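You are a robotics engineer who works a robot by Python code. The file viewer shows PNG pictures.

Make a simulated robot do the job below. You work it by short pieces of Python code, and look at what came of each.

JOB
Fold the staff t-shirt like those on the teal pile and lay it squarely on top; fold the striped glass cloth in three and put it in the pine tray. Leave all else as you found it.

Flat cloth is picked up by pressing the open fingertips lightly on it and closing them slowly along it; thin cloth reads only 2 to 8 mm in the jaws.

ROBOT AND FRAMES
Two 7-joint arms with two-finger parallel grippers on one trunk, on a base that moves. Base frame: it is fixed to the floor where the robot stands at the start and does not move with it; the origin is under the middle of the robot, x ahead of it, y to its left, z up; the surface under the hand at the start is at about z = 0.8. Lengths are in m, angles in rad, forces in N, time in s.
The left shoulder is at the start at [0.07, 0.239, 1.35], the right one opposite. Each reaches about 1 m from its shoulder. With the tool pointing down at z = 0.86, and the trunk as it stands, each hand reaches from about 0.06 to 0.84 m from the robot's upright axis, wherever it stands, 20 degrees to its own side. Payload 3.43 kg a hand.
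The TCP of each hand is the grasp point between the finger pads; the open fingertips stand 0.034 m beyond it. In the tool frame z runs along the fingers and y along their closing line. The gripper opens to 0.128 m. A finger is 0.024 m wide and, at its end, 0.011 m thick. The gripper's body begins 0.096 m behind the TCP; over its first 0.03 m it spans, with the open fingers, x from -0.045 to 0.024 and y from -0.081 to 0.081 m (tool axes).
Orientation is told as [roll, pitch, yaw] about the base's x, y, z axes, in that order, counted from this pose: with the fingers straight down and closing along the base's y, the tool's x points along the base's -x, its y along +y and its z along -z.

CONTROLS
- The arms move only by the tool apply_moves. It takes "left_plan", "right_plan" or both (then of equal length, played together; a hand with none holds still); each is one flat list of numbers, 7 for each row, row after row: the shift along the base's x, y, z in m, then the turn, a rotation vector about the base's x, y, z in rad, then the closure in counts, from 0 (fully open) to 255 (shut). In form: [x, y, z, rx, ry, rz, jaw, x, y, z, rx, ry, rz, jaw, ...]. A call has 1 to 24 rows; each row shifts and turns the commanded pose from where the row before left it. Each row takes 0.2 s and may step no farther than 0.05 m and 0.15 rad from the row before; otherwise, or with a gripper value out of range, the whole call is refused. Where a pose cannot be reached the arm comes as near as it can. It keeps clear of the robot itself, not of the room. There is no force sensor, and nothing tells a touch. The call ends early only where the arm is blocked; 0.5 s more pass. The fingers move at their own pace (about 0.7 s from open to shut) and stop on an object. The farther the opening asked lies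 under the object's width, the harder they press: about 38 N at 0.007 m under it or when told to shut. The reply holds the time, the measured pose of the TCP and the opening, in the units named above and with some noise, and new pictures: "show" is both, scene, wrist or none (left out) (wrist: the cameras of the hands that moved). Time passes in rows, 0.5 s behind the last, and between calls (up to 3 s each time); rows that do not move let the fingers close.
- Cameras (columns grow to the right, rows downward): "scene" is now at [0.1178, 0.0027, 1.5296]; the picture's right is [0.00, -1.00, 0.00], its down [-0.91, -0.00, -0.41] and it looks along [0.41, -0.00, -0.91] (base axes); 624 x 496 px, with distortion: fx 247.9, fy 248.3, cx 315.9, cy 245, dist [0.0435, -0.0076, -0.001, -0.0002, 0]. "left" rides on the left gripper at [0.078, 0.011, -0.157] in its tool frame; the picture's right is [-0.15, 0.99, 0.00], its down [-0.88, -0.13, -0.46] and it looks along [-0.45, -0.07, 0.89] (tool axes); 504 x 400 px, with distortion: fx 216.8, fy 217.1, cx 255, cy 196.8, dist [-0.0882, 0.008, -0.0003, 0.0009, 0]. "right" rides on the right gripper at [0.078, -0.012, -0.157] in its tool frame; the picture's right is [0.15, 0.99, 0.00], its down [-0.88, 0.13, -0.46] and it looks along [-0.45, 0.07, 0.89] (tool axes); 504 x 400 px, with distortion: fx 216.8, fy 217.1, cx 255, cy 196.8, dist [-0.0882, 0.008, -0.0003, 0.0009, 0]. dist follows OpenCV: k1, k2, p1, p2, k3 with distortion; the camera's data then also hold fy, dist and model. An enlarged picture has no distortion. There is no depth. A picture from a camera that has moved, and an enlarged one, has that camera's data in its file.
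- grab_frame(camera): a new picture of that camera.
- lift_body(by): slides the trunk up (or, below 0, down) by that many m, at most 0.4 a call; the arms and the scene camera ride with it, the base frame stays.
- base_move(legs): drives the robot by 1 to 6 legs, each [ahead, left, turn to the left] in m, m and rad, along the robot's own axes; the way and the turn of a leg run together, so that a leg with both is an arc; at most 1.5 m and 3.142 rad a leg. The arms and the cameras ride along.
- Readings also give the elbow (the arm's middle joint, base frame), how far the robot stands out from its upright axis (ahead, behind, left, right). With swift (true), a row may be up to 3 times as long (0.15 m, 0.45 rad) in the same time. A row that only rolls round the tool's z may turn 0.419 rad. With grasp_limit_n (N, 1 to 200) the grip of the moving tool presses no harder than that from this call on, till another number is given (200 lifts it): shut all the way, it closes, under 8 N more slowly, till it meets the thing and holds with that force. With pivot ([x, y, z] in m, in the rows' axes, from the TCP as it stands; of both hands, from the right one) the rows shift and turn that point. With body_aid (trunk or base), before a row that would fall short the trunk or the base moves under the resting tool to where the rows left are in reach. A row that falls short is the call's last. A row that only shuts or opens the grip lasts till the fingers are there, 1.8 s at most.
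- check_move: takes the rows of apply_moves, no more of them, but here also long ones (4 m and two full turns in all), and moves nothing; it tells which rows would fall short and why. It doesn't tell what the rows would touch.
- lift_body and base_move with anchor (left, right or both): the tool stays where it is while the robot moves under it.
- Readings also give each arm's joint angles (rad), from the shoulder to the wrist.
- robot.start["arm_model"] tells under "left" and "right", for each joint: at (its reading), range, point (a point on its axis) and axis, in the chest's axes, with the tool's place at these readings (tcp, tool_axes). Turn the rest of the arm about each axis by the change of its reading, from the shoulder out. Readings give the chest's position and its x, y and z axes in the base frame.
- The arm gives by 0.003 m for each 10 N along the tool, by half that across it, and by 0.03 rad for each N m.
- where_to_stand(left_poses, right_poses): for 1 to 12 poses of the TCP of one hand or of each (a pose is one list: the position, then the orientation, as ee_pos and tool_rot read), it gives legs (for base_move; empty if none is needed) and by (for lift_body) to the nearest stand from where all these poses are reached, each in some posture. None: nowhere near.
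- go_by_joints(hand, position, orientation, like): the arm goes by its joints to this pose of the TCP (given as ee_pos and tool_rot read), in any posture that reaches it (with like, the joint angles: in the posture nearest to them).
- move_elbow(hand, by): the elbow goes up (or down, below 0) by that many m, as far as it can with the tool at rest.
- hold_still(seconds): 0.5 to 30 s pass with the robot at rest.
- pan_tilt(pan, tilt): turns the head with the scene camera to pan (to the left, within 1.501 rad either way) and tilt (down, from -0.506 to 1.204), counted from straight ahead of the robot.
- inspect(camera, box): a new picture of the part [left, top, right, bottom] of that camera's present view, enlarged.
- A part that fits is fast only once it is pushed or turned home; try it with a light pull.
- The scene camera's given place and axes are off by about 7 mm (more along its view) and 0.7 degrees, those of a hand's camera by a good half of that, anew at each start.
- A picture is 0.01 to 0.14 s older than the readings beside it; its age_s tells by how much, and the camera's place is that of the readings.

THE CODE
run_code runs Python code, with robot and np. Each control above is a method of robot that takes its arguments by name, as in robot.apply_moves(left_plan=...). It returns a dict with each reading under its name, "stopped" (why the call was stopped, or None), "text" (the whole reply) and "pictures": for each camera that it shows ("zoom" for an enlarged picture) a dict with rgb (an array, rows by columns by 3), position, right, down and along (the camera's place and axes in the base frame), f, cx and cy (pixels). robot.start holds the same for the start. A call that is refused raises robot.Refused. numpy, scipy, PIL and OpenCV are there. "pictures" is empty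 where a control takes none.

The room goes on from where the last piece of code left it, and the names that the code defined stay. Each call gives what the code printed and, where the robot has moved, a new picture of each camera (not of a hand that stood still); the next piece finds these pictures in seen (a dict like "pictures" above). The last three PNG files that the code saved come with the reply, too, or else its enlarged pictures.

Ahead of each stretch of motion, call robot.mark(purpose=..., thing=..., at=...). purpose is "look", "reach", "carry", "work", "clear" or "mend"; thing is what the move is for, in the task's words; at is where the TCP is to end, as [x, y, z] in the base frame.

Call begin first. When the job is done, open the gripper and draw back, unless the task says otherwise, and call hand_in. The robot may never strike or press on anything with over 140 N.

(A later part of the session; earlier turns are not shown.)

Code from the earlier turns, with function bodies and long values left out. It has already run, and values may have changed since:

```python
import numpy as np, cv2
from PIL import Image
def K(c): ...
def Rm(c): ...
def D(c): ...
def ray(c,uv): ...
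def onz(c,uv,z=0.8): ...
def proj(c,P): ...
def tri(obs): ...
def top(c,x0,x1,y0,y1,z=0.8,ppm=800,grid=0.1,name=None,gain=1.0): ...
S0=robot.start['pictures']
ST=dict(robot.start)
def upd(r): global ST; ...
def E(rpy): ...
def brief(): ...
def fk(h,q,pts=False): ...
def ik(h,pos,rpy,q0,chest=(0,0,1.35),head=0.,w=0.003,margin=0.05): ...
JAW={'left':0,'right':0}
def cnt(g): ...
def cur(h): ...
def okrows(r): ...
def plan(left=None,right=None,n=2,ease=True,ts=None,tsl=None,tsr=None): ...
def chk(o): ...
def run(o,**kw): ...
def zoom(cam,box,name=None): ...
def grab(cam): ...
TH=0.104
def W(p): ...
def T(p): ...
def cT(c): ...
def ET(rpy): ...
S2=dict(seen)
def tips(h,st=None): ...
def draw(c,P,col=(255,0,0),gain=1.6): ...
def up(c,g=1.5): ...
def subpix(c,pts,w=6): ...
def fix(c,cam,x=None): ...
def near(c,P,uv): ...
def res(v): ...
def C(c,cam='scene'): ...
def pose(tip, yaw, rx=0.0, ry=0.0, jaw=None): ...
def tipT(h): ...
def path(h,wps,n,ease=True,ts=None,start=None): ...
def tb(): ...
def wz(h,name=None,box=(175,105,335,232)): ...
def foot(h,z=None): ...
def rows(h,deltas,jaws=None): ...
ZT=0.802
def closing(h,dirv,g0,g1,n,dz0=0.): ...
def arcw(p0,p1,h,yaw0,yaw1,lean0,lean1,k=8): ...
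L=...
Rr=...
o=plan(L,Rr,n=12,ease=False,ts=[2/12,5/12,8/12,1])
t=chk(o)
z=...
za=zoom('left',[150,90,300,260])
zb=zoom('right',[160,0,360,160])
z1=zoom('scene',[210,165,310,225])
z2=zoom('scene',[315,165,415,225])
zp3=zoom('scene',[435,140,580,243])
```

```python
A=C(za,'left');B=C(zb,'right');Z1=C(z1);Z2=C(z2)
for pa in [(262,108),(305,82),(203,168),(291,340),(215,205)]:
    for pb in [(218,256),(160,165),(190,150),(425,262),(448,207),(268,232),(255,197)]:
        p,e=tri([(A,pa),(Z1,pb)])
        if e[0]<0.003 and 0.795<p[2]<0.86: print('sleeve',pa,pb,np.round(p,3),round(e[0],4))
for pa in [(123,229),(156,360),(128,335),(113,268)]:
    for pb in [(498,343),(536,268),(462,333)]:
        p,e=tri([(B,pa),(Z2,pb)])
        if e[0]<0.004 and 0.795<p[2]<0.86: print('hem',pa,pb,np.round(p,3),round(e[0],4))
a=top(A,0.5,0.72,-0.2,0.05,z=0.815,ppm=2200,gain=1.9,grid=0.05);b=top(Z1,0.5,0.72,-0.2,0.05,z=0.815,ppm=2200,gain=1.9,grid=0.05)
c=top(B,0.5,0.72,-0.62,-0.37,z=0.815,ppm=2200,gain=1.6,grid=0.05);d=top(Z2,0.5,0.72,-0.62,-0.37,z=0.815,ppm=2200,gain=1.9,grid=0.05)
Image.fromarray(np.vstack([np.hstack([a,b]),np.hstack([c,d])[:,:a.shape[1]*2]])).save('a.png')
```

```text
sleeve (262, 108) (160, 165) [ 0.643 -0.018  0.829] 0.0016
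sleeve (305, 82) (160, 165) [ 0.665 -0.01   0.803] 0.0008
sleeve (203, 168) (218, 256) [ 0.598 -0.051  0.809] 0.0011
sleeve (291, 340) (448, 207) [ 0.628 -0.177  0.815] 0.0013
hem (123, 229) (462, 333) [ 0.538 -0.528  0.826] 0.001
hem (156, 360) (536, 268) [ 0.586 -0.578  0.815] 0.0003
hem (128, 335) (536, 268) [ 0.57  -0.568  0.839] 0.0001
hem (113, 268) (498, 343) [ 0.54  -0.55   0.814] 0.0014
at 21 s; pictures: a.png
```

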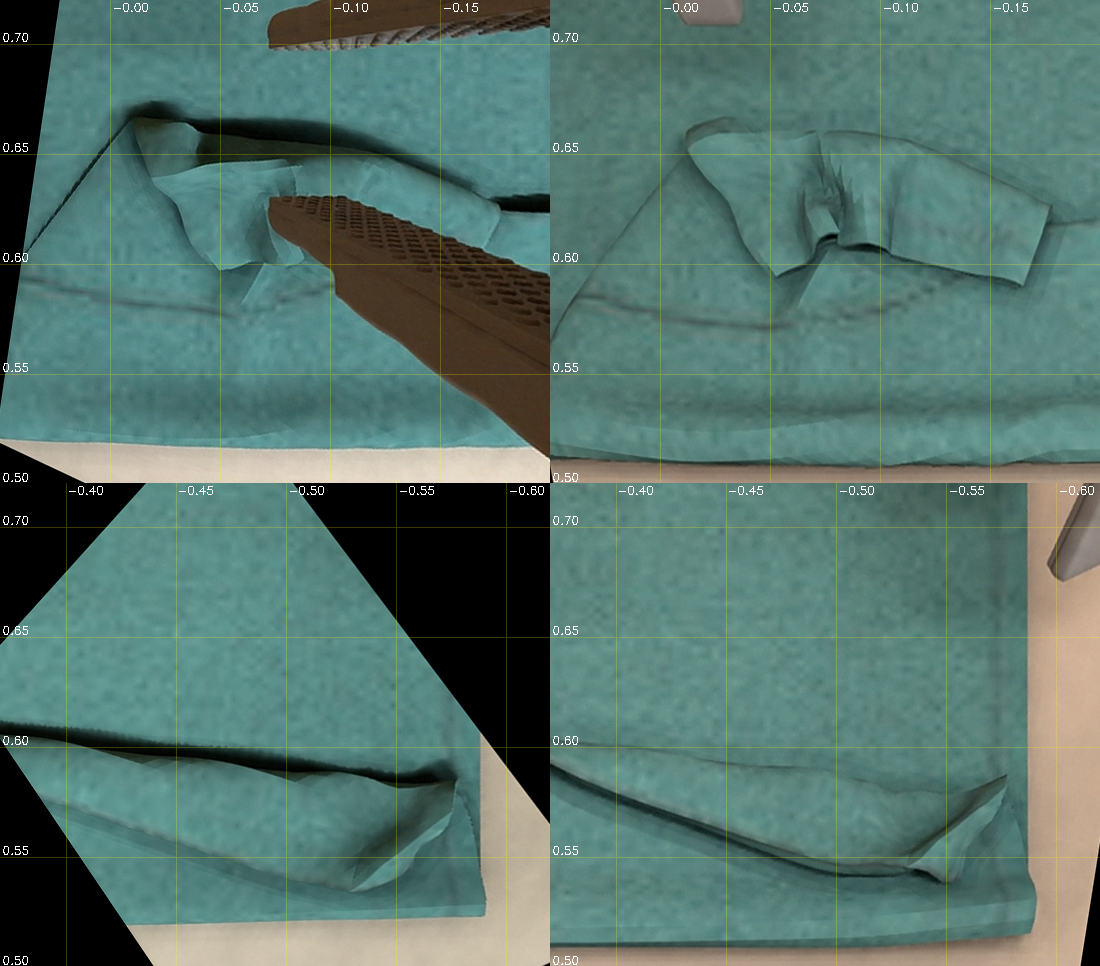

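```python
def frompose(h,seq,start=None):
    # one row for each (pos, Rot, jaw)
    p,R=start if start is not None else cur(h); out=[]; j=JAW[h]
    for q,Q,jj in seq:
        if jj is not None: j=round(jj)
        out.append(np.r_[q-p,(Q*R.inv()).as_rotvec(),j]); p,R=q,Q
    return np.array(out)
def spread_pose(A,dirv,yaw,g,dh,jaw):
    d=g+0.011; th=min(0.10,dh/d); dv=np.r_[dirv,0]
    c=np.array(A)+dv*d/2*np.cos(th)+np.array([0,0,d/2*np.sin(th)])
    ax=np.cross(dv,[0,0,1])*th
    return pose(c,yaw,ax[0],ax[1],jaw)
def spread(A,dirv,yaw,g1,n,dh=0.0045,g0=0.002):
    gs=np.linspace(g0,g1,n+1)
    seq=[spread_pose(A,dirv,yaw,gs[i],dh,cnt(gs[i-1])) for i in range(1,n+1)]
    seq.append(spread_pose(A,dirv,yaw,g1,dh,cnt(g1)))
    return seq
AL=np.array([0.570,-0.068,0.8025]); AR=np.array([0.522,-0.562,0.8025])
up_=np.array([0,0,0.035])
L=[spread_pose(AL+up_,[1,0],-np.pi/2,0.002,0.0045,cnt(0.002)),spread_pose(AL,[1,0],-np.pi/2,0.002,0.0045,None)]
Rr=[spread_pose(AR+up_,[1,0],-np.pi/2,0.002,0.0045,cnt(0.002)),spread_pose(AR,[1,0],-np.pi/2,0.002,0.0045,None)]
o=plan(L,Rr,n=10,ts=[0.68,1])
o['left']=np.vstack([o['left'],frompose('left',spread(AL,[1,0],-np.pi/2,0.125,11),L[-1][:2])])
o['right']=np.vstack([o['right'],frompose('right',spread(AR,[1,0],-np.pi/2,0.115,11),Rr[-1][:2])])
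t=chk(o)
if 'short' not in t and all(okrows(r) for r in o.values()):
    robot.mark(purpose='work',thing='staff t-shirt, smooth the near flap',at=list(spread(AL,[1,0],-np.pi/2,0.125,11)[-1][0]))
    run(o); tb()
    z=zoom('scene',[185,100,445,300],'a.png')
    za=zoom('left',[130,60,390,260]); zb=zoom('right',[130,40,390,240])
    Image.fromarray(np.hstack([up(za,1.9),up(zb,1.6)])).save('b.png')
```

```text
22 rows: every row is in reach
left tipT [ 0.6368 -0.0691  0.806 ] rpyT [ 0.027 -0.005 -1.566] gap 0.1247 q [ 0.92  0.55 -1.2   1.37  1.02 -1.44 -0.82]
right tipT [ 0.5846 -0.5612  0.8048] rpyT [ 0.036  0.    -1.568] gap 0.1151 q [ 0.92  0.7  -1.3   1.58 -2.09  1.38 -0.71]
baseT [-0.019 -0.306] 0.003 chest z 1.3501 t 26.2
at 27 s; pictures: scene, right, left, a.png, b.png
```

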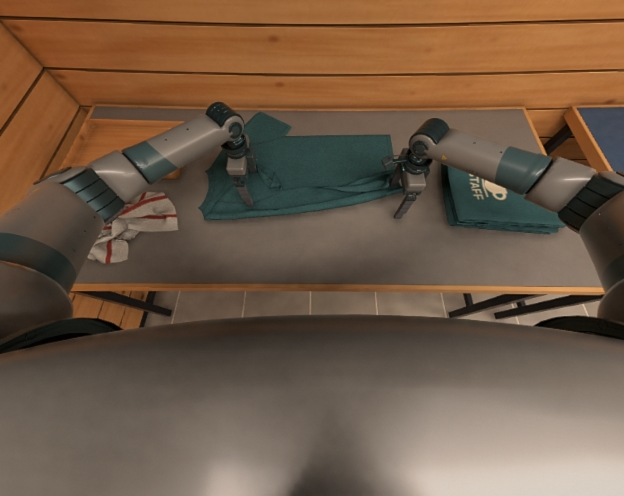

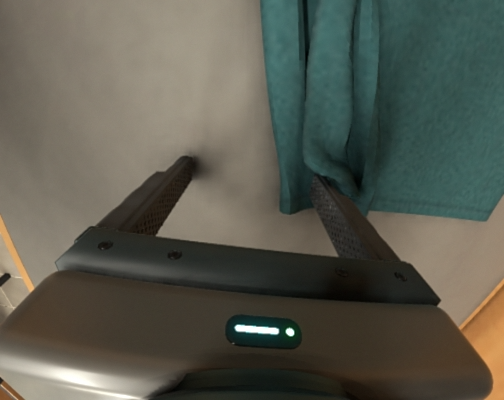

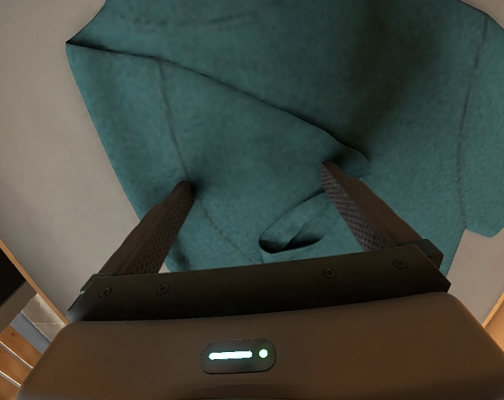

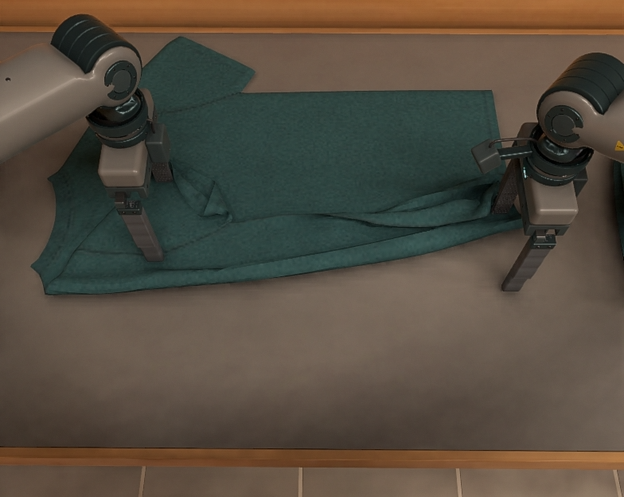

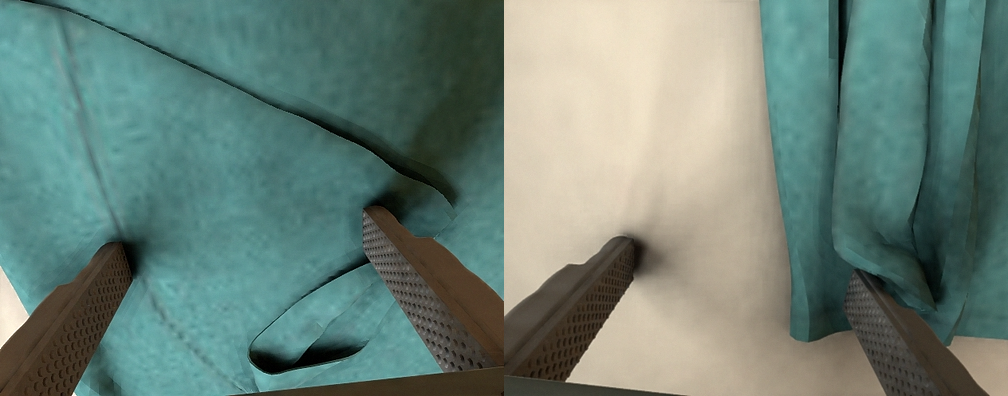

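```python
top(C(z),0.4,1.1,-0.7,0.2,z=ZT+0.003,ppm=1100,name='a.png',gain=1.6)
top(C(seen['right'],'right'),0.45,0.95,-0.7,-0.3,z=ZT+0.003,ppm=1600,name='b.png',gain=1.4,grid=0.05)
z2=zoom('scene',[300,150,430,230]);Image.fromarray(up(z2,1.7)).save('c.png')
print(np.round(T(tips('right')),4)); print(np.round(T(tips('left')),4))
```

```text
[[ 0.5271 -0.5734  0.8028]
 [ 0.5161 -0.5734  0.8024]
 [ 0.5271 -0.5494  0.8028]
 [ 0.5161 -0.5494  0.8024]
 [ 0.6422 -0.573   0.8069]
 [ 0.6532 -0.573   0.8073]
 [ 0.6421 -0.549   0.8069]
 [ 0.6531 -0.549   0.8073]]
[[ 0.5745 -0.0814  0.8044]
 [ 0.5635 -0.0814  0.8041]
 [ 0.5744 -0.0574  0.8043]
 [ 0.5634 -0.0574  0.804 ]
 [ 0.6992 -0.0807  0.8078]
 [ 0.7102 -0.0807  0.8081]
 [ 0.6991 -0.0567  0.8076]
 [ 0.7101 -0.0567  0.8079]]
at 27 s; pictures: a.png, b.png, c.png
```

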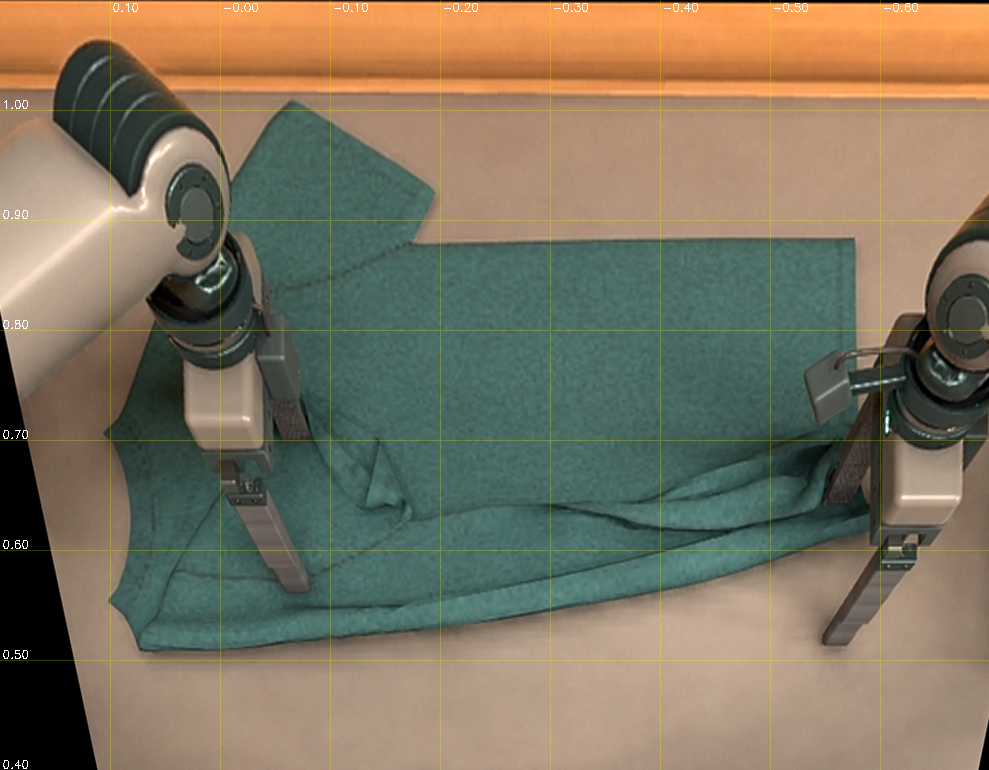

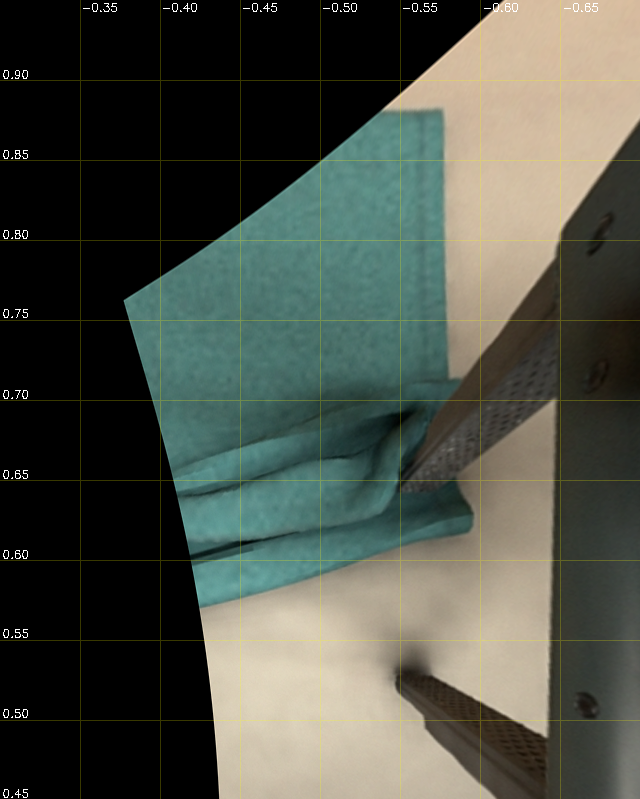

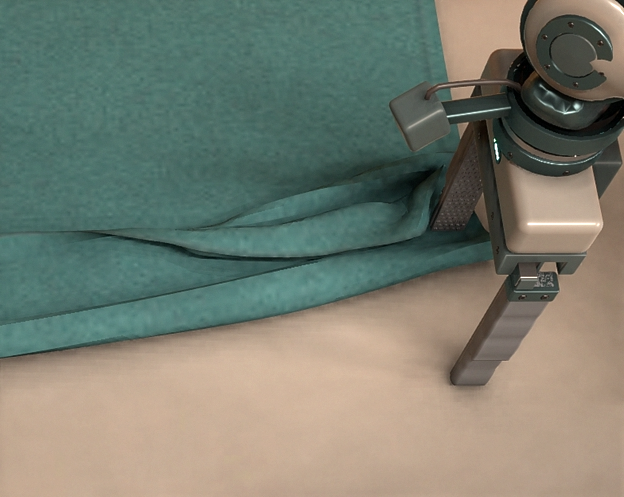

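```python
g=0.115
A0=np.array([0.6477,-0.561,0.8035]); A1=np.array([0.545,-0.566,0.8035])
w=[spread_pose(A0,[-1,0],-np.pi/2,g,0.008,None),spread_pose(A1,[-1,0],-np.pi/2,g,0.008,None)]
o=plan(right=w,n=12,ease=False,ts=[2/12,1]); t=chk(o)
if 'short' not in t:
    robot.mark(purpose='mend',thing='staff t-shirt, near hem corner',at=list(w[-1][0]))
    run(o); tb()
    z=zoom('scene',[185,100,445,300]); top(C(z),0.4,1.1,-0.7,0.2,z=ZT+0.003,ppm=1100,name='a.png',gain=1.6)
    z2=zoom('scene',[300,150,430,230]);zb=zoom('right',[230,40,490,240]);Image.fromarray(up(z2,1.7)).save('b.png');Image.fromarray(up(zb,1.7)).save('c.png')
```

```text
12 rows: every row is in reach
left tipT [ 0.637 -0.069  0.806] rpyT [ 0.029 -0.005 -1.567] gap 0.1247 q [ 0.92  0.55 -1.2   1.37  1.02 -1.44 -0.82]
right tipT [ 0.4839 -0.5654  0.8083] rpyT [-0.055  0.002 -1.574] gap 0.115 q [ 0.85  0.82 -1.32  1.84 -2.07  1.44 -0.57]
baseT [-0.019 -0.306] 0.003 chest z 1.3502 t 30.0
at 31 s; pictures: scene, right, a.png, b.png, c.png
```

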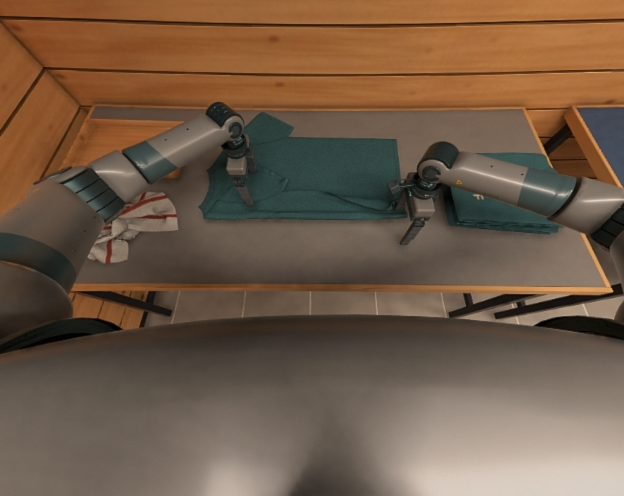

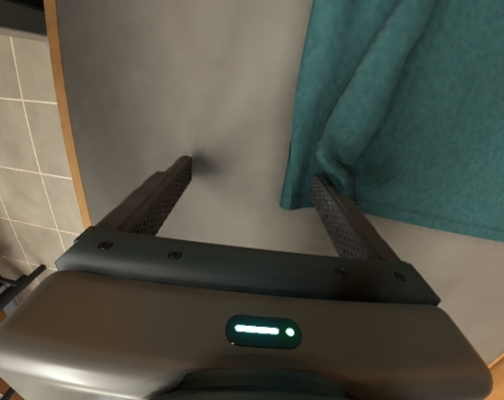

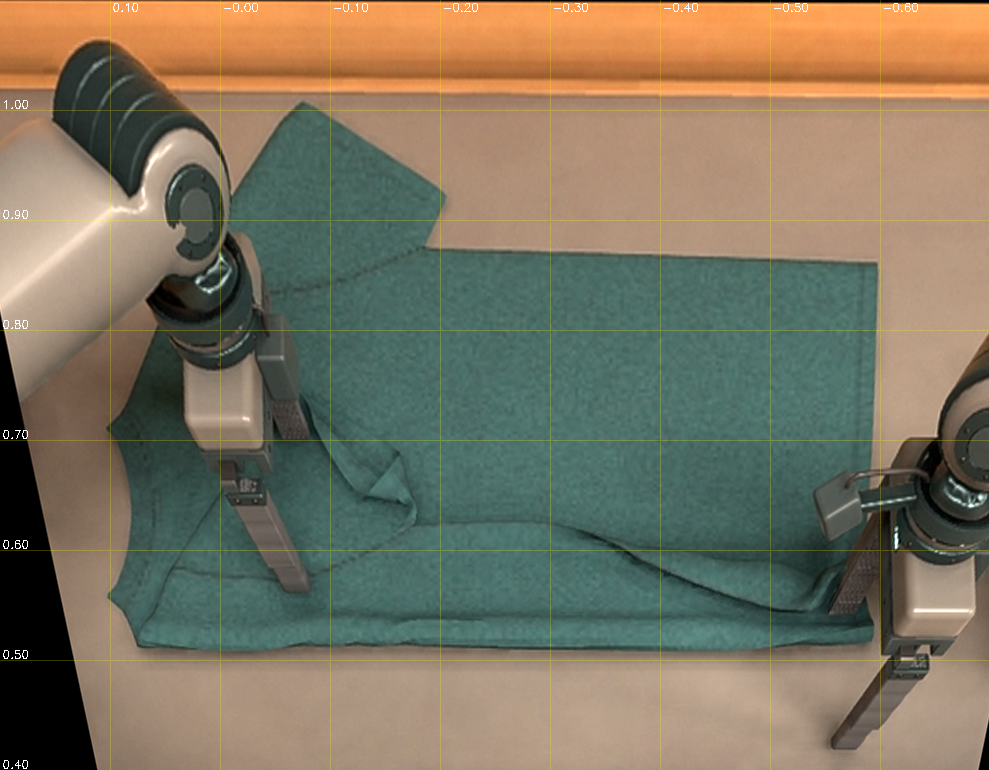

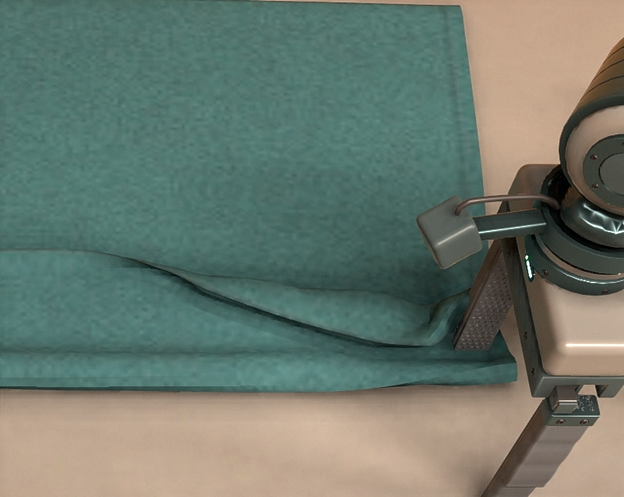

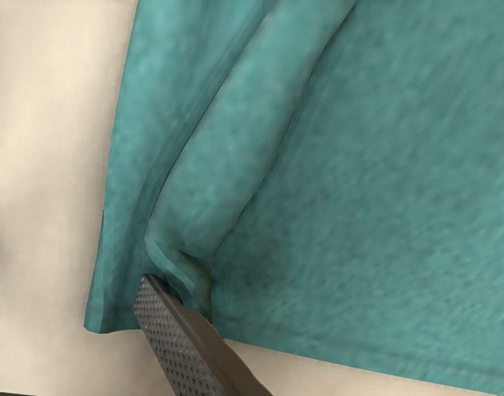

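```python
print(tri([(C(S0['scene']),(47,38)),(C(S2['scene']),(45,68))]))
print(tri([(C(S0['scene']),(92,90)),(C(S2['scene']),(81,105))]))
zw=zoom('scene',[20,30,140,125],'a.png')
Image.fromarray(cv2.resize(S0['scene']['rgb'][10:130,20:150],None,fx=5,fy=5,interpolation=cv2.INTER_CUBIC)).save('b.png')
def ikT(h,ps,bx,by,cz,q=None,head=0.0,verbose=True):
    q=np.array(ST[h+'_joint angles']) if q is None else q; ch=W([bx,by,cz]); out=[]
    for p,R,_ in ps:
        q,e,er=ik(h,p,R.as_euler('xyz'),q,chest=ch,head=TH+head); out.append((e,er,q))
        if verbose: print(h,np.round(T(p),3),'err %.3f %.3f'%(e,er),np.round(q,2))
    return out
for bx,cz in((0.17,1.25),(0.19,1.3)):
    print(bx,cz)
    ikT('left',[pose([0.85,-0.07,0.9],-np.pi/2),pose([0.98,-0.078,0.802],-np.pi/2),pose([0.78,-0.078,0.95],-np.pi/2,0,-0.5),pose([0.62,-0.078,0.83],-np.pi/2,0,-0.9)],bx,-0.306,cz)
    ikT('right',[pose([0.7,-0.57,0.9],-np.pi/2),pose([0.84,-0.575,0.802],-np.pi/2),pose([0.78,-0.575,0.85],-np.pi/2,0,-0.5),pose([0.75,-0.575,0.825],-np.pi/2,0,-0.95)],bx,-0.306,cz)
```

```text
(array([0.9116589 , 0.55160722, 1.07708015]), [0.06425493177431049, 0.06425493177431099])
(array([1.01273667, 0.63719196, 0.88155913]), [0.058619043136697364, 0.058619043136697246])
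0.17 1.25
left [ 0.85  -0.07   0.934] err 0.000 0.000 [ 1.17  0.57 -1.11  1.45  1.21 -1.75 -0.81]
left [ 0.98  -0.078  0.836] err 0.000 0.001 [ 1.27  0.13 -1.18  0.35  1.14 -1.41 -1.38]
left [ 0.764 -0.078  0.98 ] err 0.000 0.000 [ 0.96  0.77 -0.97  2.18  0.82 -1.72 -0.47]
left [ 0.593 -0.078  0.851] err 0.020 0.017 [ 0.36  0.91 -1.3   2.46 -0.33 -1.48 -0.14]
right [ 0.7   -0.57   0.934] err 0.000 0.000 [ 1.12  0.85 -1.2   2.01 -1.82  1.72 -0.49]
right [ 0.84  -0.575  0.836] err 0.000 0.000 [ 1.11  0.63 -1.27  1.4  -1.93  1.53 -0.85]
right [ 0.764 -0.575  0.88 ] err 0.000 0.000 [ 0.91  0.9  -1.2   2.09 -2.44  1.41 -0.44]
right [ 0.722 -0.575  0.845] err 0.014 0.099 [-0.   -0.35  0.5   2.23 -2.81  1.26 -2.24]
0.19 1.3
left [ 0.85  -0.07   0.934] err 0.000 0.000 [ 1.09  0.6  -1.13  1.49  1.17 -1.69 -0.78]
left [ 0.98  -0.078  0.836] err 0.000 0.001 [ 1.18  0.18 -1.18  0.47  1.12 -1.37 -1.31]
left [ 0.764 -0.078  0.98 ] err 0.000 0.000 [ 0.84  0.79 -0.99  2.21  0.71 -1.67 -0.45]
left [ 0.593 -0.078  0.851] err 0.000 0.000 [ 0.24  0.91 -1.3   2.43 -0.43 -1.44 -0.12]
right [ 0.7   -0.57   0.934] err 0.000 0.000 [ 1.03  0.87 -1.23  2.04 -1.91  1.65 -0.47]
right [ 0.84  -0.575  0.836] err 0.000 0.000 [ 1.03  0.64 -1.29  1.41 -1.98  1.46 -0.83]
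right [ 0.764 -0.575  0.88 ] err 0.000 0.000 [ 0.8   0.9  -1.21  2.08 -2.55  1.35 -0.41]
right [ 0.722 -0.575  0.845] err 0.009 0.061 [-0.1  -0.35  0.46  2.16 -2.81  1.11 -2.25]
at 31 s; pictures: a.png, b.png
```

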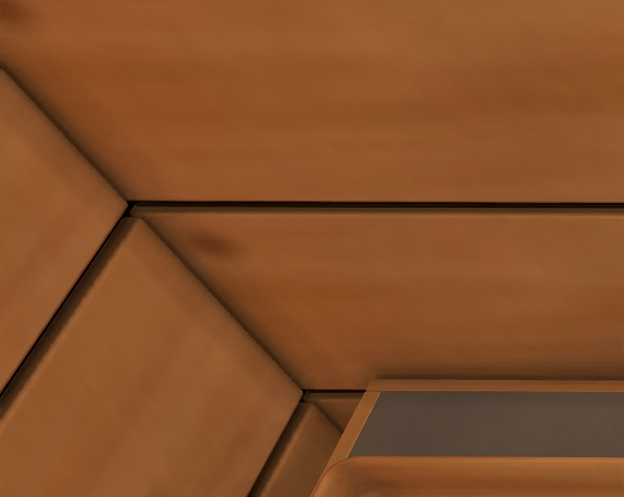

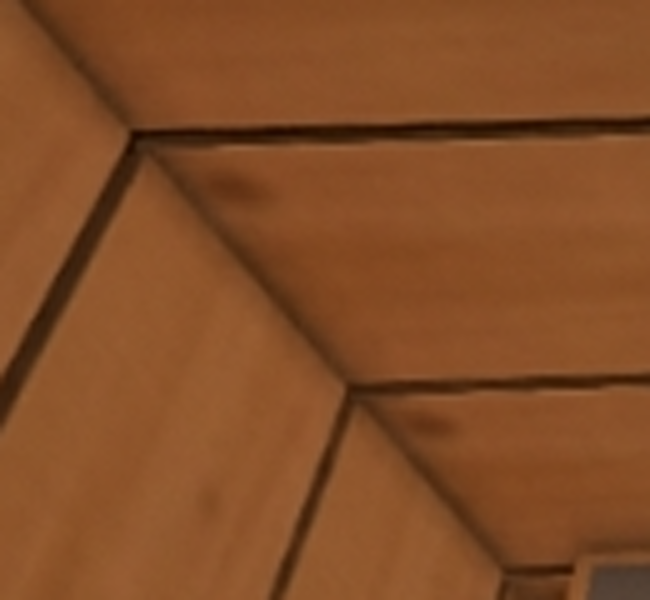

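```python
print(tri([(C(S0['scene']),(20+352/5-.4,10+392/5-.4)),(C(zw),(130,208))]))
print(tri([(C(S0['scene']),(20+505/5-.4,10+572/5-.4)),(C(zw),(304,392))]))
print(tri([(C(S0['scene']),(20+430/5-.4,10+427/5-.4)),(C(zw),(215,244))]))
print(tri([(C(S0['scene']),(20+578/5-.4,10+553/5-.4)),(C(zw),(370,380))]))
print(onz(C(z),[(187,37)],ZT))
zt=zoom('scene',[240,105,320,160],'a.png')
```

```text
(array([1.04351341, 0.67112967, 0.93036607]), [0.0003801095489655213, 0.0003801095489655071])
(array([1.05015759, 0.67716027, 0.78349597]), [0.0002927725664075207, 0.0002927725664072625])
(array([1.06150236, 0.6530768 , 0.8930333 ]), [0.00011209389944886618, 0.0001120938994488376])
(array([1.04411421, 0.6099596 , 0.7999348 ]), [0.0014413490770666876, 0.0014413490770669019])
[[ 1.00919392 -0.07654317  0.802     ]]
at 31 s; pictures: a.png
```

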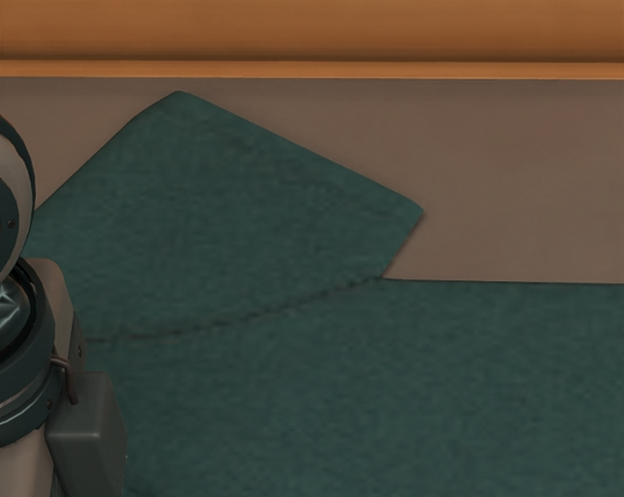

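```python
dl=[[0,0,-0.001]]+[[-x,0,0] for x in(0.004,0.008,0.012,0.012,0.012,0.008,0.004)]
o={'left':rows('left',dl),'right':rows('right',[[0,0,0]]+dl[1:])}
robot.mark(purpose='work',thing='staff t-shirt, slide it clear of the wall',at=list(cur('left')[0]+W([-0.06,0,0])))
run(o); tb()
z=zoom('scene',[185,100,445,300]); top(C(z),0.35,1.05,-0.7,0.2,z=ZT+0.002,ppm=1100,name='a.png',gain=1.6);
```

```text
left tipT [ 0.5781 -0.0704  0.8072] rpyT [ 0.031 -0.005 -1.569] gap 0.1245 q [ 0.87  0.64 -1.22  1.6   1.   -1.46 -0.69]
right tipT [ 0.4241 -0.5675  0.8089] rpyT [-5.600e-02  1.000e-03 -1.576e+00] gap 0.115 q [ 0.78  0.89 -1.34  2.01 -2.13  1.45 -0.46]
baseT [-0.019 -0.306] 0.003 chest z 1.3524 t 33.2
at 33 s; pictures: scene, right, left, a.png
```

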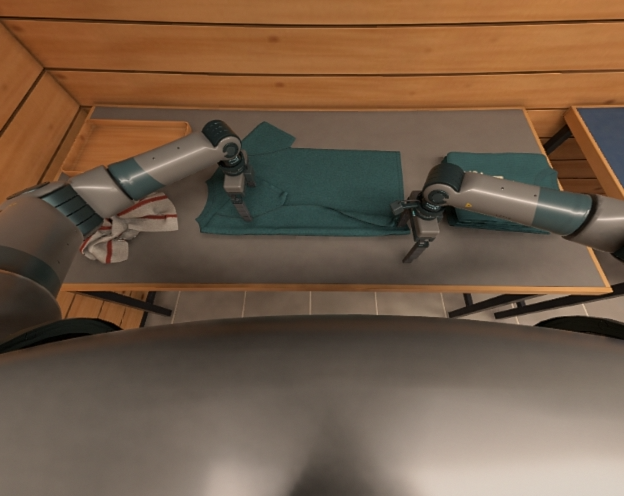

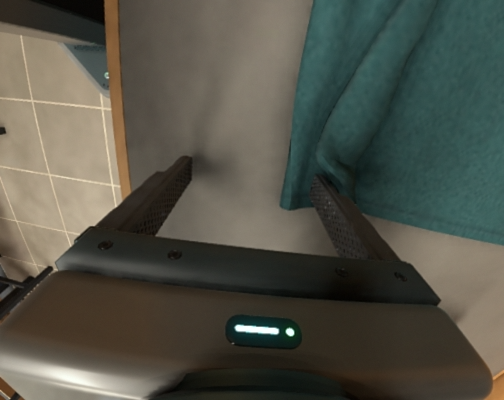

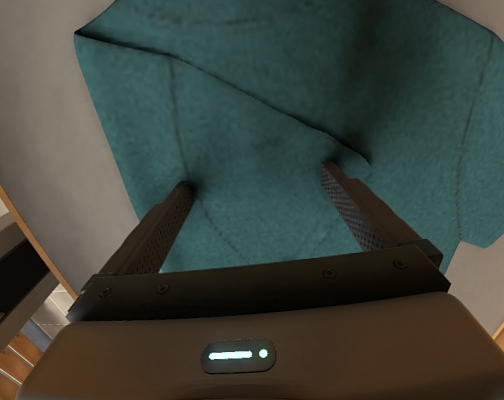

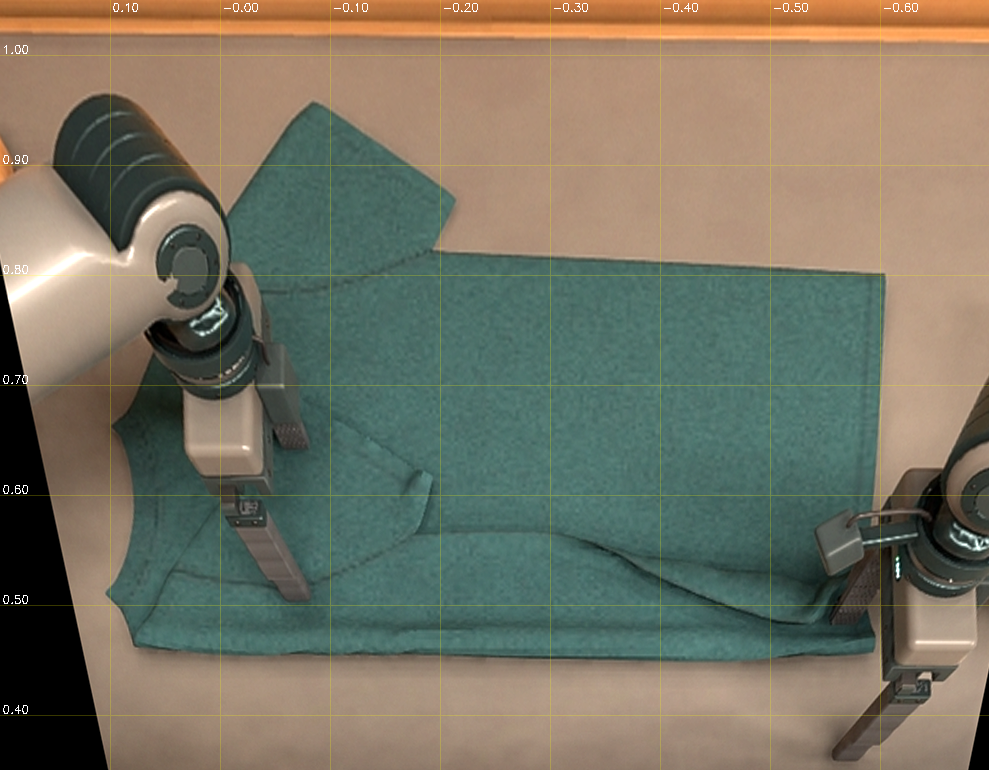

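```python
l=tipT('left');r_=tipT('right')
L=[pose(l+[0.003,0,0.04],-np.pi/2),pose([0.69,-0.085,0.875],-np.pi/2,jaw=cnt(0.036))]
Rr=[pose(r_+[0.003,0,0.04],-np.pi/2),pose([0.565,-0.58,0.875],-np.pi/2-0.05,jaw=cnt(0.036))]
o=plan(L,Rr,n=8,ts=[0.3,1]); t=chk(o)
if 'short' not in t:
    robot.mark(purpose='reach',thing='staff t-shirt, far sleeve and hem corner',at=list(pose([0.89,-0.085,0.875],0)[0]))
    run(o)
    upd(robot.base_move(legs=[[0.2,0,0]])); tb()
```

```text
8 rows: every row is in reach
left tipT [ 0.891  -0.0843  0.8705] rpyT [ 0.007  0.002 -1.574] gap 0.0366 q [ 1.06  0.46 -1.18  1.22  1.09 -1.54 -0.9 ]
right tipT [ 0.7632 -0.5789  0.8724] rpyT [-0.016 -0.005 -1.618] gap 0.0359 q [ 0.97  0.78 -1.25  1.72 -1.99  1.53 -0.64]
baseT [ 0.179 -0.3  ] 0.0 chest z 1.3516 t 37.9
at 38 s; pictures: scene, right, left
```

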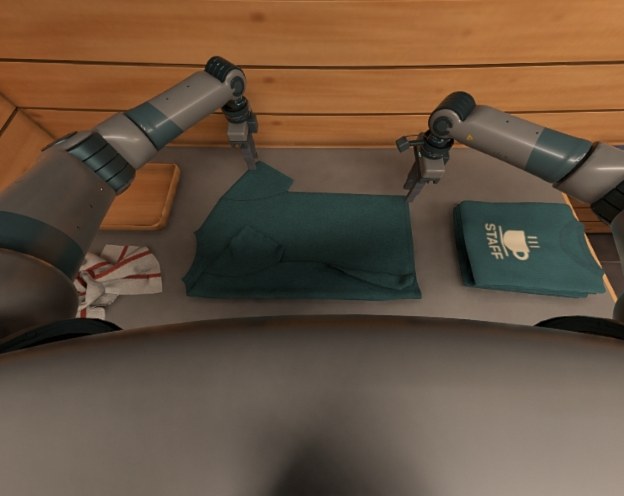

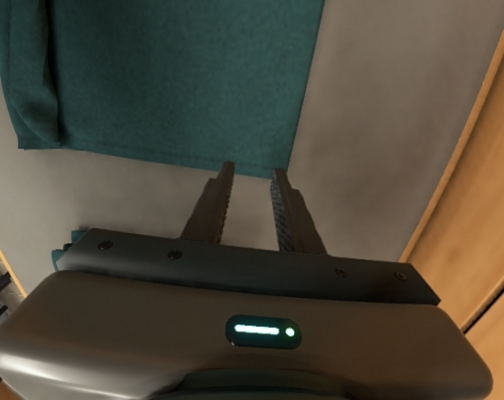

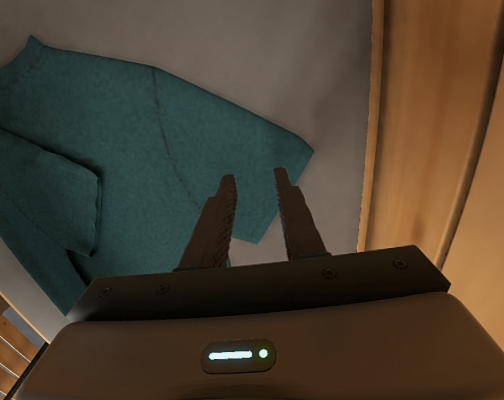

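```python
z=zoom('scene',[170,140,440,310]); top(C(z),0.4,1.05,-0.7,0.2,z=ZT,ppm=1100,name='a.png',gain=1.6)
za=zoom('left',[200,110,360,260]); zb=zoom('right',[200,110,340,220])
Image.fromarray(np.hstack([up(za,1.9),up(zb,1.6)])).save('b.png')
zp4=zoom('scene',[440,185,615,310],'c.png')
print(onz(C(seen['left'],'left'),[(314,151),(257,243),(31,35)],ZT), onz(C(seen['right'],'right'),[(284,181),(18,148),(324,2)],ZT))
```

```text
[[ 0.96260859 -0.08091873  0.802     ]
 [ 0.87422383 -0.20801762  0.802     ]
 [ 0.67116561  0.10011532  0.802     ]] [[ 0.80599972 -0.60772363  0.802     ]
 [ 0.4355706  -0.59363617  0.802     ]
 [ 0.81652816 -0.41432867  0.802     ]]
at 38 s; pictures: a.png, b.png, c.png
```

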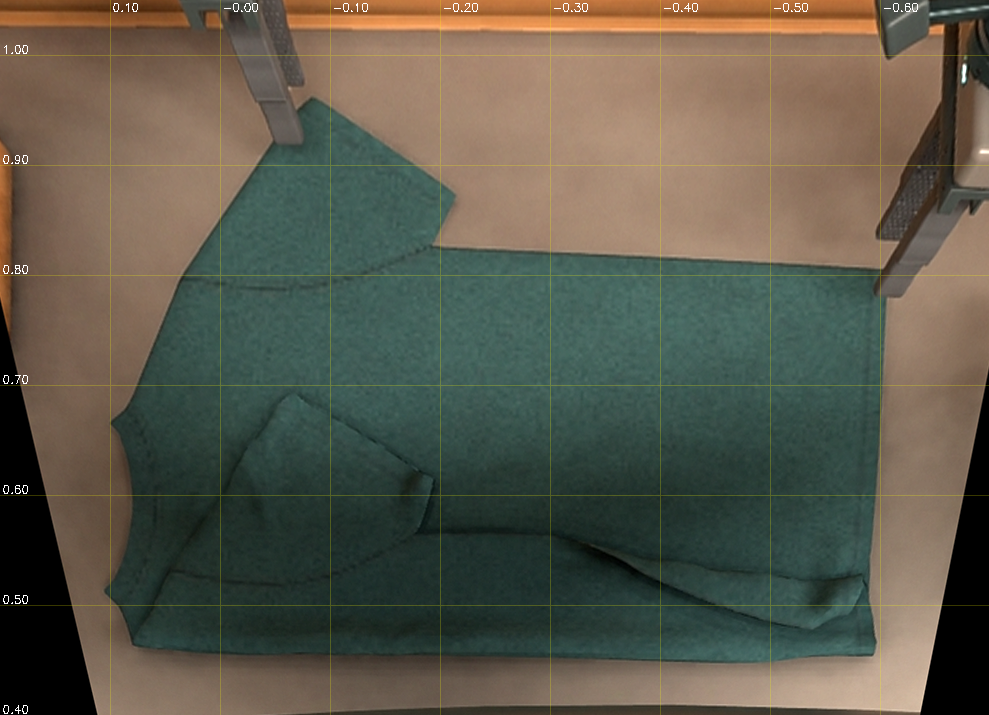

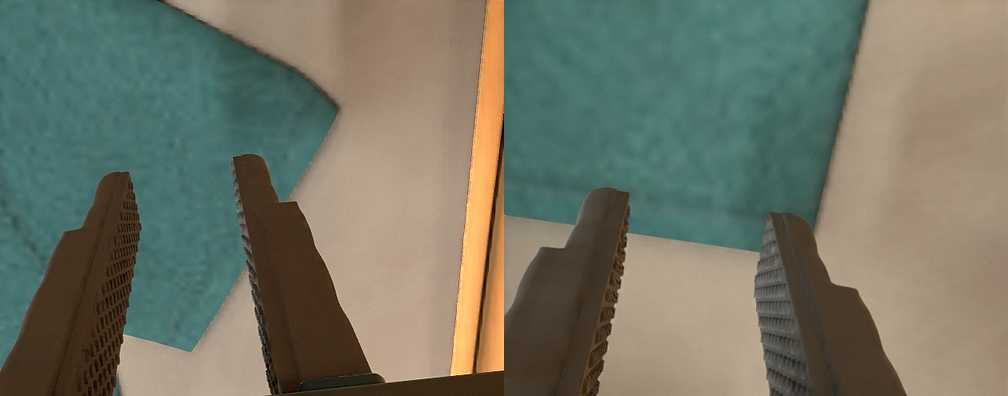

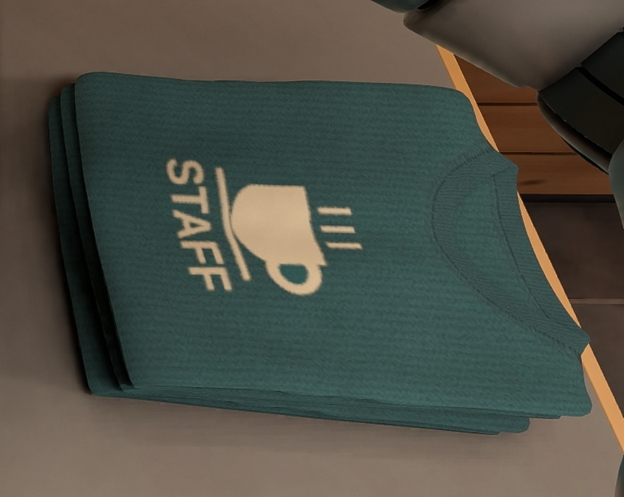

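```python
def pinch_rows(h,dirv,g0,n,gend=0.0):
    gs=np.linspace(g0,gend,n+1); st=(g0-0.003)/n/2
    D_=[[dirv[0]*st,dirv[1]*st,0]]*n+[[0,0,0]]*2
    return D_,[None]+[round(cnt(g)) for g in gs[1:]]+[round(cnt(gend))]
def addpinch(o,h,dirv,g0,n):
    D_,J=pinch_rows(h,dirv,g0,n); J[0]=o[h][-1,6]
    o[h]=np.vstack([o[h],rows(h,D_,J)])
yr=-np.pi/2-0.05
L=[pose([0.935,-0.085,0.82],-np.pi/2),pose([0.935,-0.085,0.7995],-np.pi/2)]
Rr=[pose([0.782,-0.590,0.82],yr),pose([0.782,-0.590,0.7995],yr)]
o=plan(L,Rr,n=8,ts=[0.65,1])
addpinch(o,'left',[-1,0],0.036,6); addpinch(o,'right',[-1,0.05],0.036,6)
t=chk(o)
if 'short' not in t:
    robot.mark(purpose='reach',thing='staff t-shirt, pinch far sleeve and hem corner',at=list(L[-1][0]))
    run(o); tb()
    za=wz('left'); zb=wz('right')
    Image.fromarray(np.hstack([up(za,1.9),up(zb,1.5)])).save('a.png')
    z=zoom('scene',[170,140,440,310]); top(C(z),0.4,1.05,-0.7,0.2,z=ZT,ppm=1100,name='b.png',gain=1.6)
```

```text
16 rows: every row is in reach
left tipT [ 0.9189 -0.087   0.803 ] rpyT [ 0.006 -0.002 -1.571] gap 0.0029 q [ 1.03  0.33 -1.18  0.9   1.05 -1.39 -1.06]
right tipT [ 0.7674 -0.5893  0.803 ] rpyT [ 3.000e-03  1.000e-03 -1.622e+00] gap 0.0022 q [ 0.89  0.76 -1.28  1.6  -2.07  1.39 -0.7 ]
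baseT [ 0.179 -0.3  ] 0.0 chest z 1.3511 t 41.9
at 42 s; pictures: scene, right, left, a.png, b.png
```

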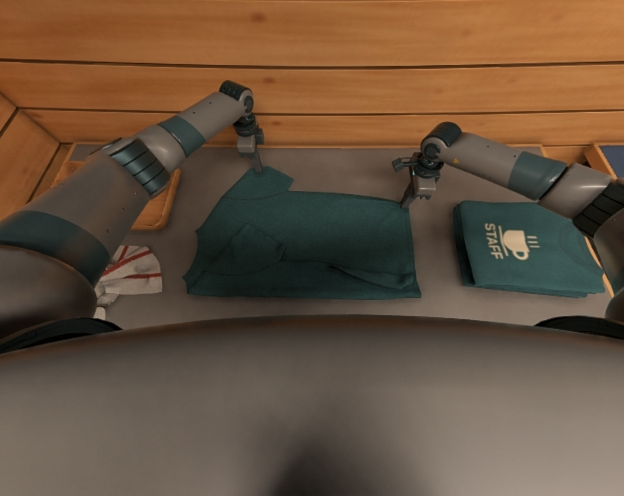

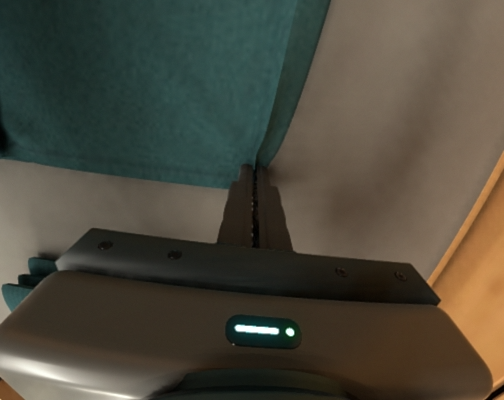

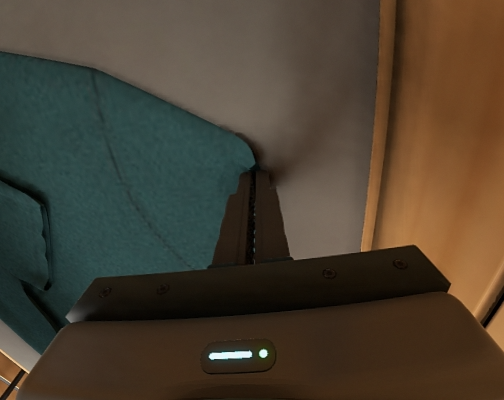

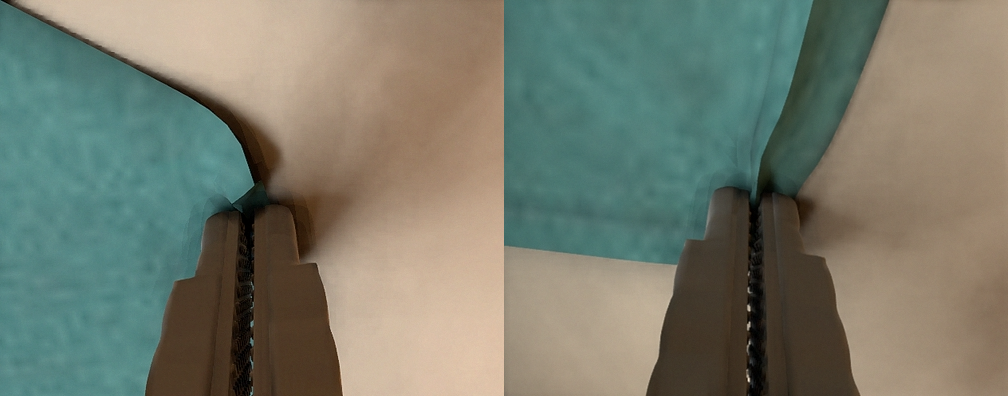

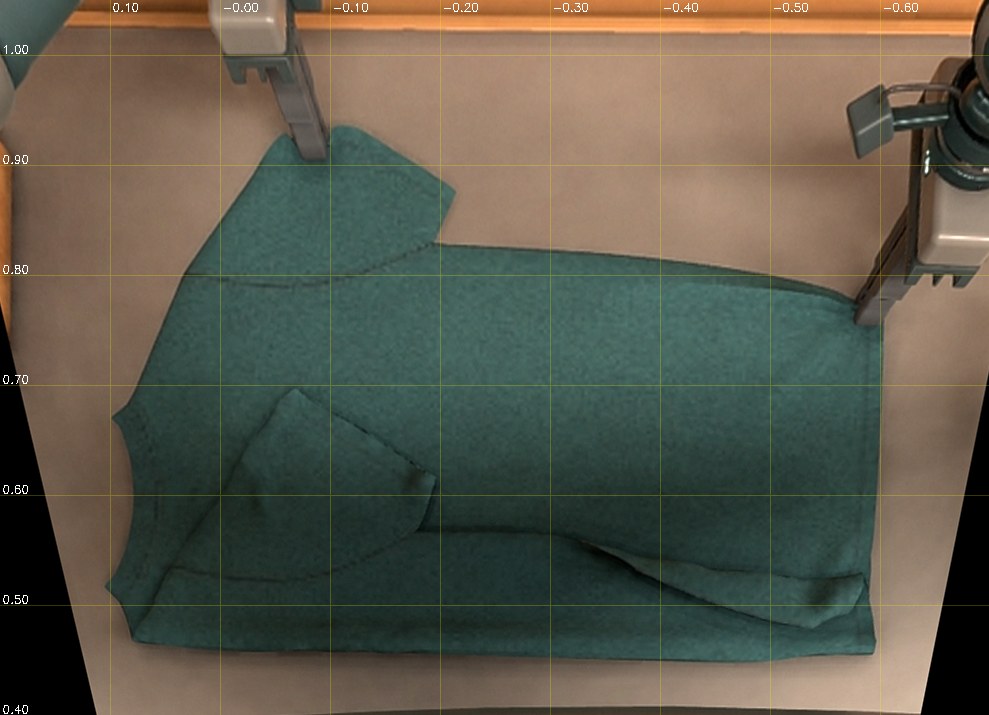

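```python
L=arcw(tipT('left'),[0.592,-0.080,ZT+0.032],0.11,-np.pi/2,-np.pi/2,(0,0),(0,-0.85))
Rr=arcw(tipT('right'),[0.703,-0.590,ZT+0.026],0.032,yr,yr,(0,0),(0,-0.85))
o=plan(L,Rr,n=20,ts=np.arange(1,9)/8); t=chk(o)
if 'short' not in t:
    robot.mark(purpose='work',thing='staff t-shirt, fold far side in',at=list(L[-1][0]))
    run(o); tb()
    z=zoom('scene',[170,140,440,310],'a.png'); top(C(z),0.4,1.05,-0.7,0.2,z=ZT+0.005,ppm=1100,name='b.png',gain=1.6)
```

```text
20 rows: right hand would fall short: row 15, 16, 17, 18, 19 (row 15: joint 5 at its end (1 is at the shoulder); short by 0.007 m and 0.052 rad; another posture of the arm reaches the last pose; with body_aid the robot looks for a place from which the rows are in reach)
at 42 s; pictures: scene
```

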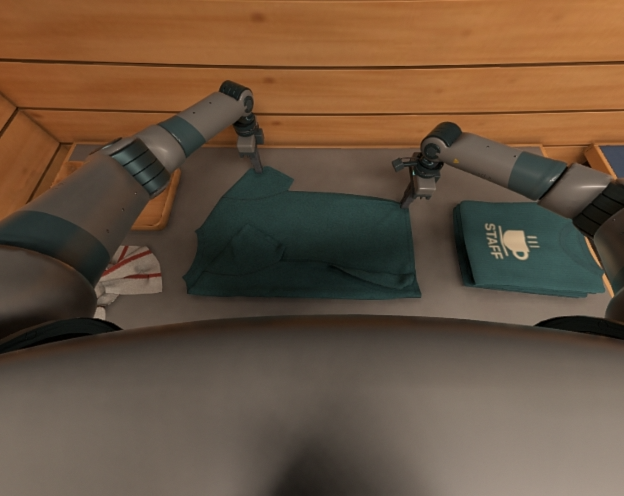

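```python
Rr=arcw(tipT('right'),[0.703,-0.590,ZT+0.026],0.032,yr,yr,(0,0),(0,-0.58))
o=plan(L,Rr,n=20,ts=np.arange(1,9)/8); t=chk(o)
if 'short' not in t:
    robot.mark(purpose='work',thing='staff t-shirt, fold far side in',at=list(L[-1][0]))
    run(o); tb()
    z=zoom('scene',[170,140,440,310],'a.png'); top(C(z),0.4,1.05,-0.7,0.2,z=ZT+0.005,ppm=1100,name='b.png',gain=1.6)
```

```text
20 rows: every row is in reach
left tipT [ 0.5909 -0.0786  0.8313] rpyT [ 0.843  0.004 -1.57 ] gap 0.0027 q [ 0.33  0.89 -1.51  2.34 -0.47 -1.45  0.01]
right tipT [ 0.7037 -0.5901  0.8253] rpyT [ 0.565  0.031 -1.612] gap 0.0022 q [ 0.29  0.91 -0.9   2.15 -2.87  1.25 -0.44]
baseT [ 0.179 -0.3  ] 0.0 chest z 1.3509 t 47.2
at 47 s; pictures: scene, right, left, a.png, b.png
```

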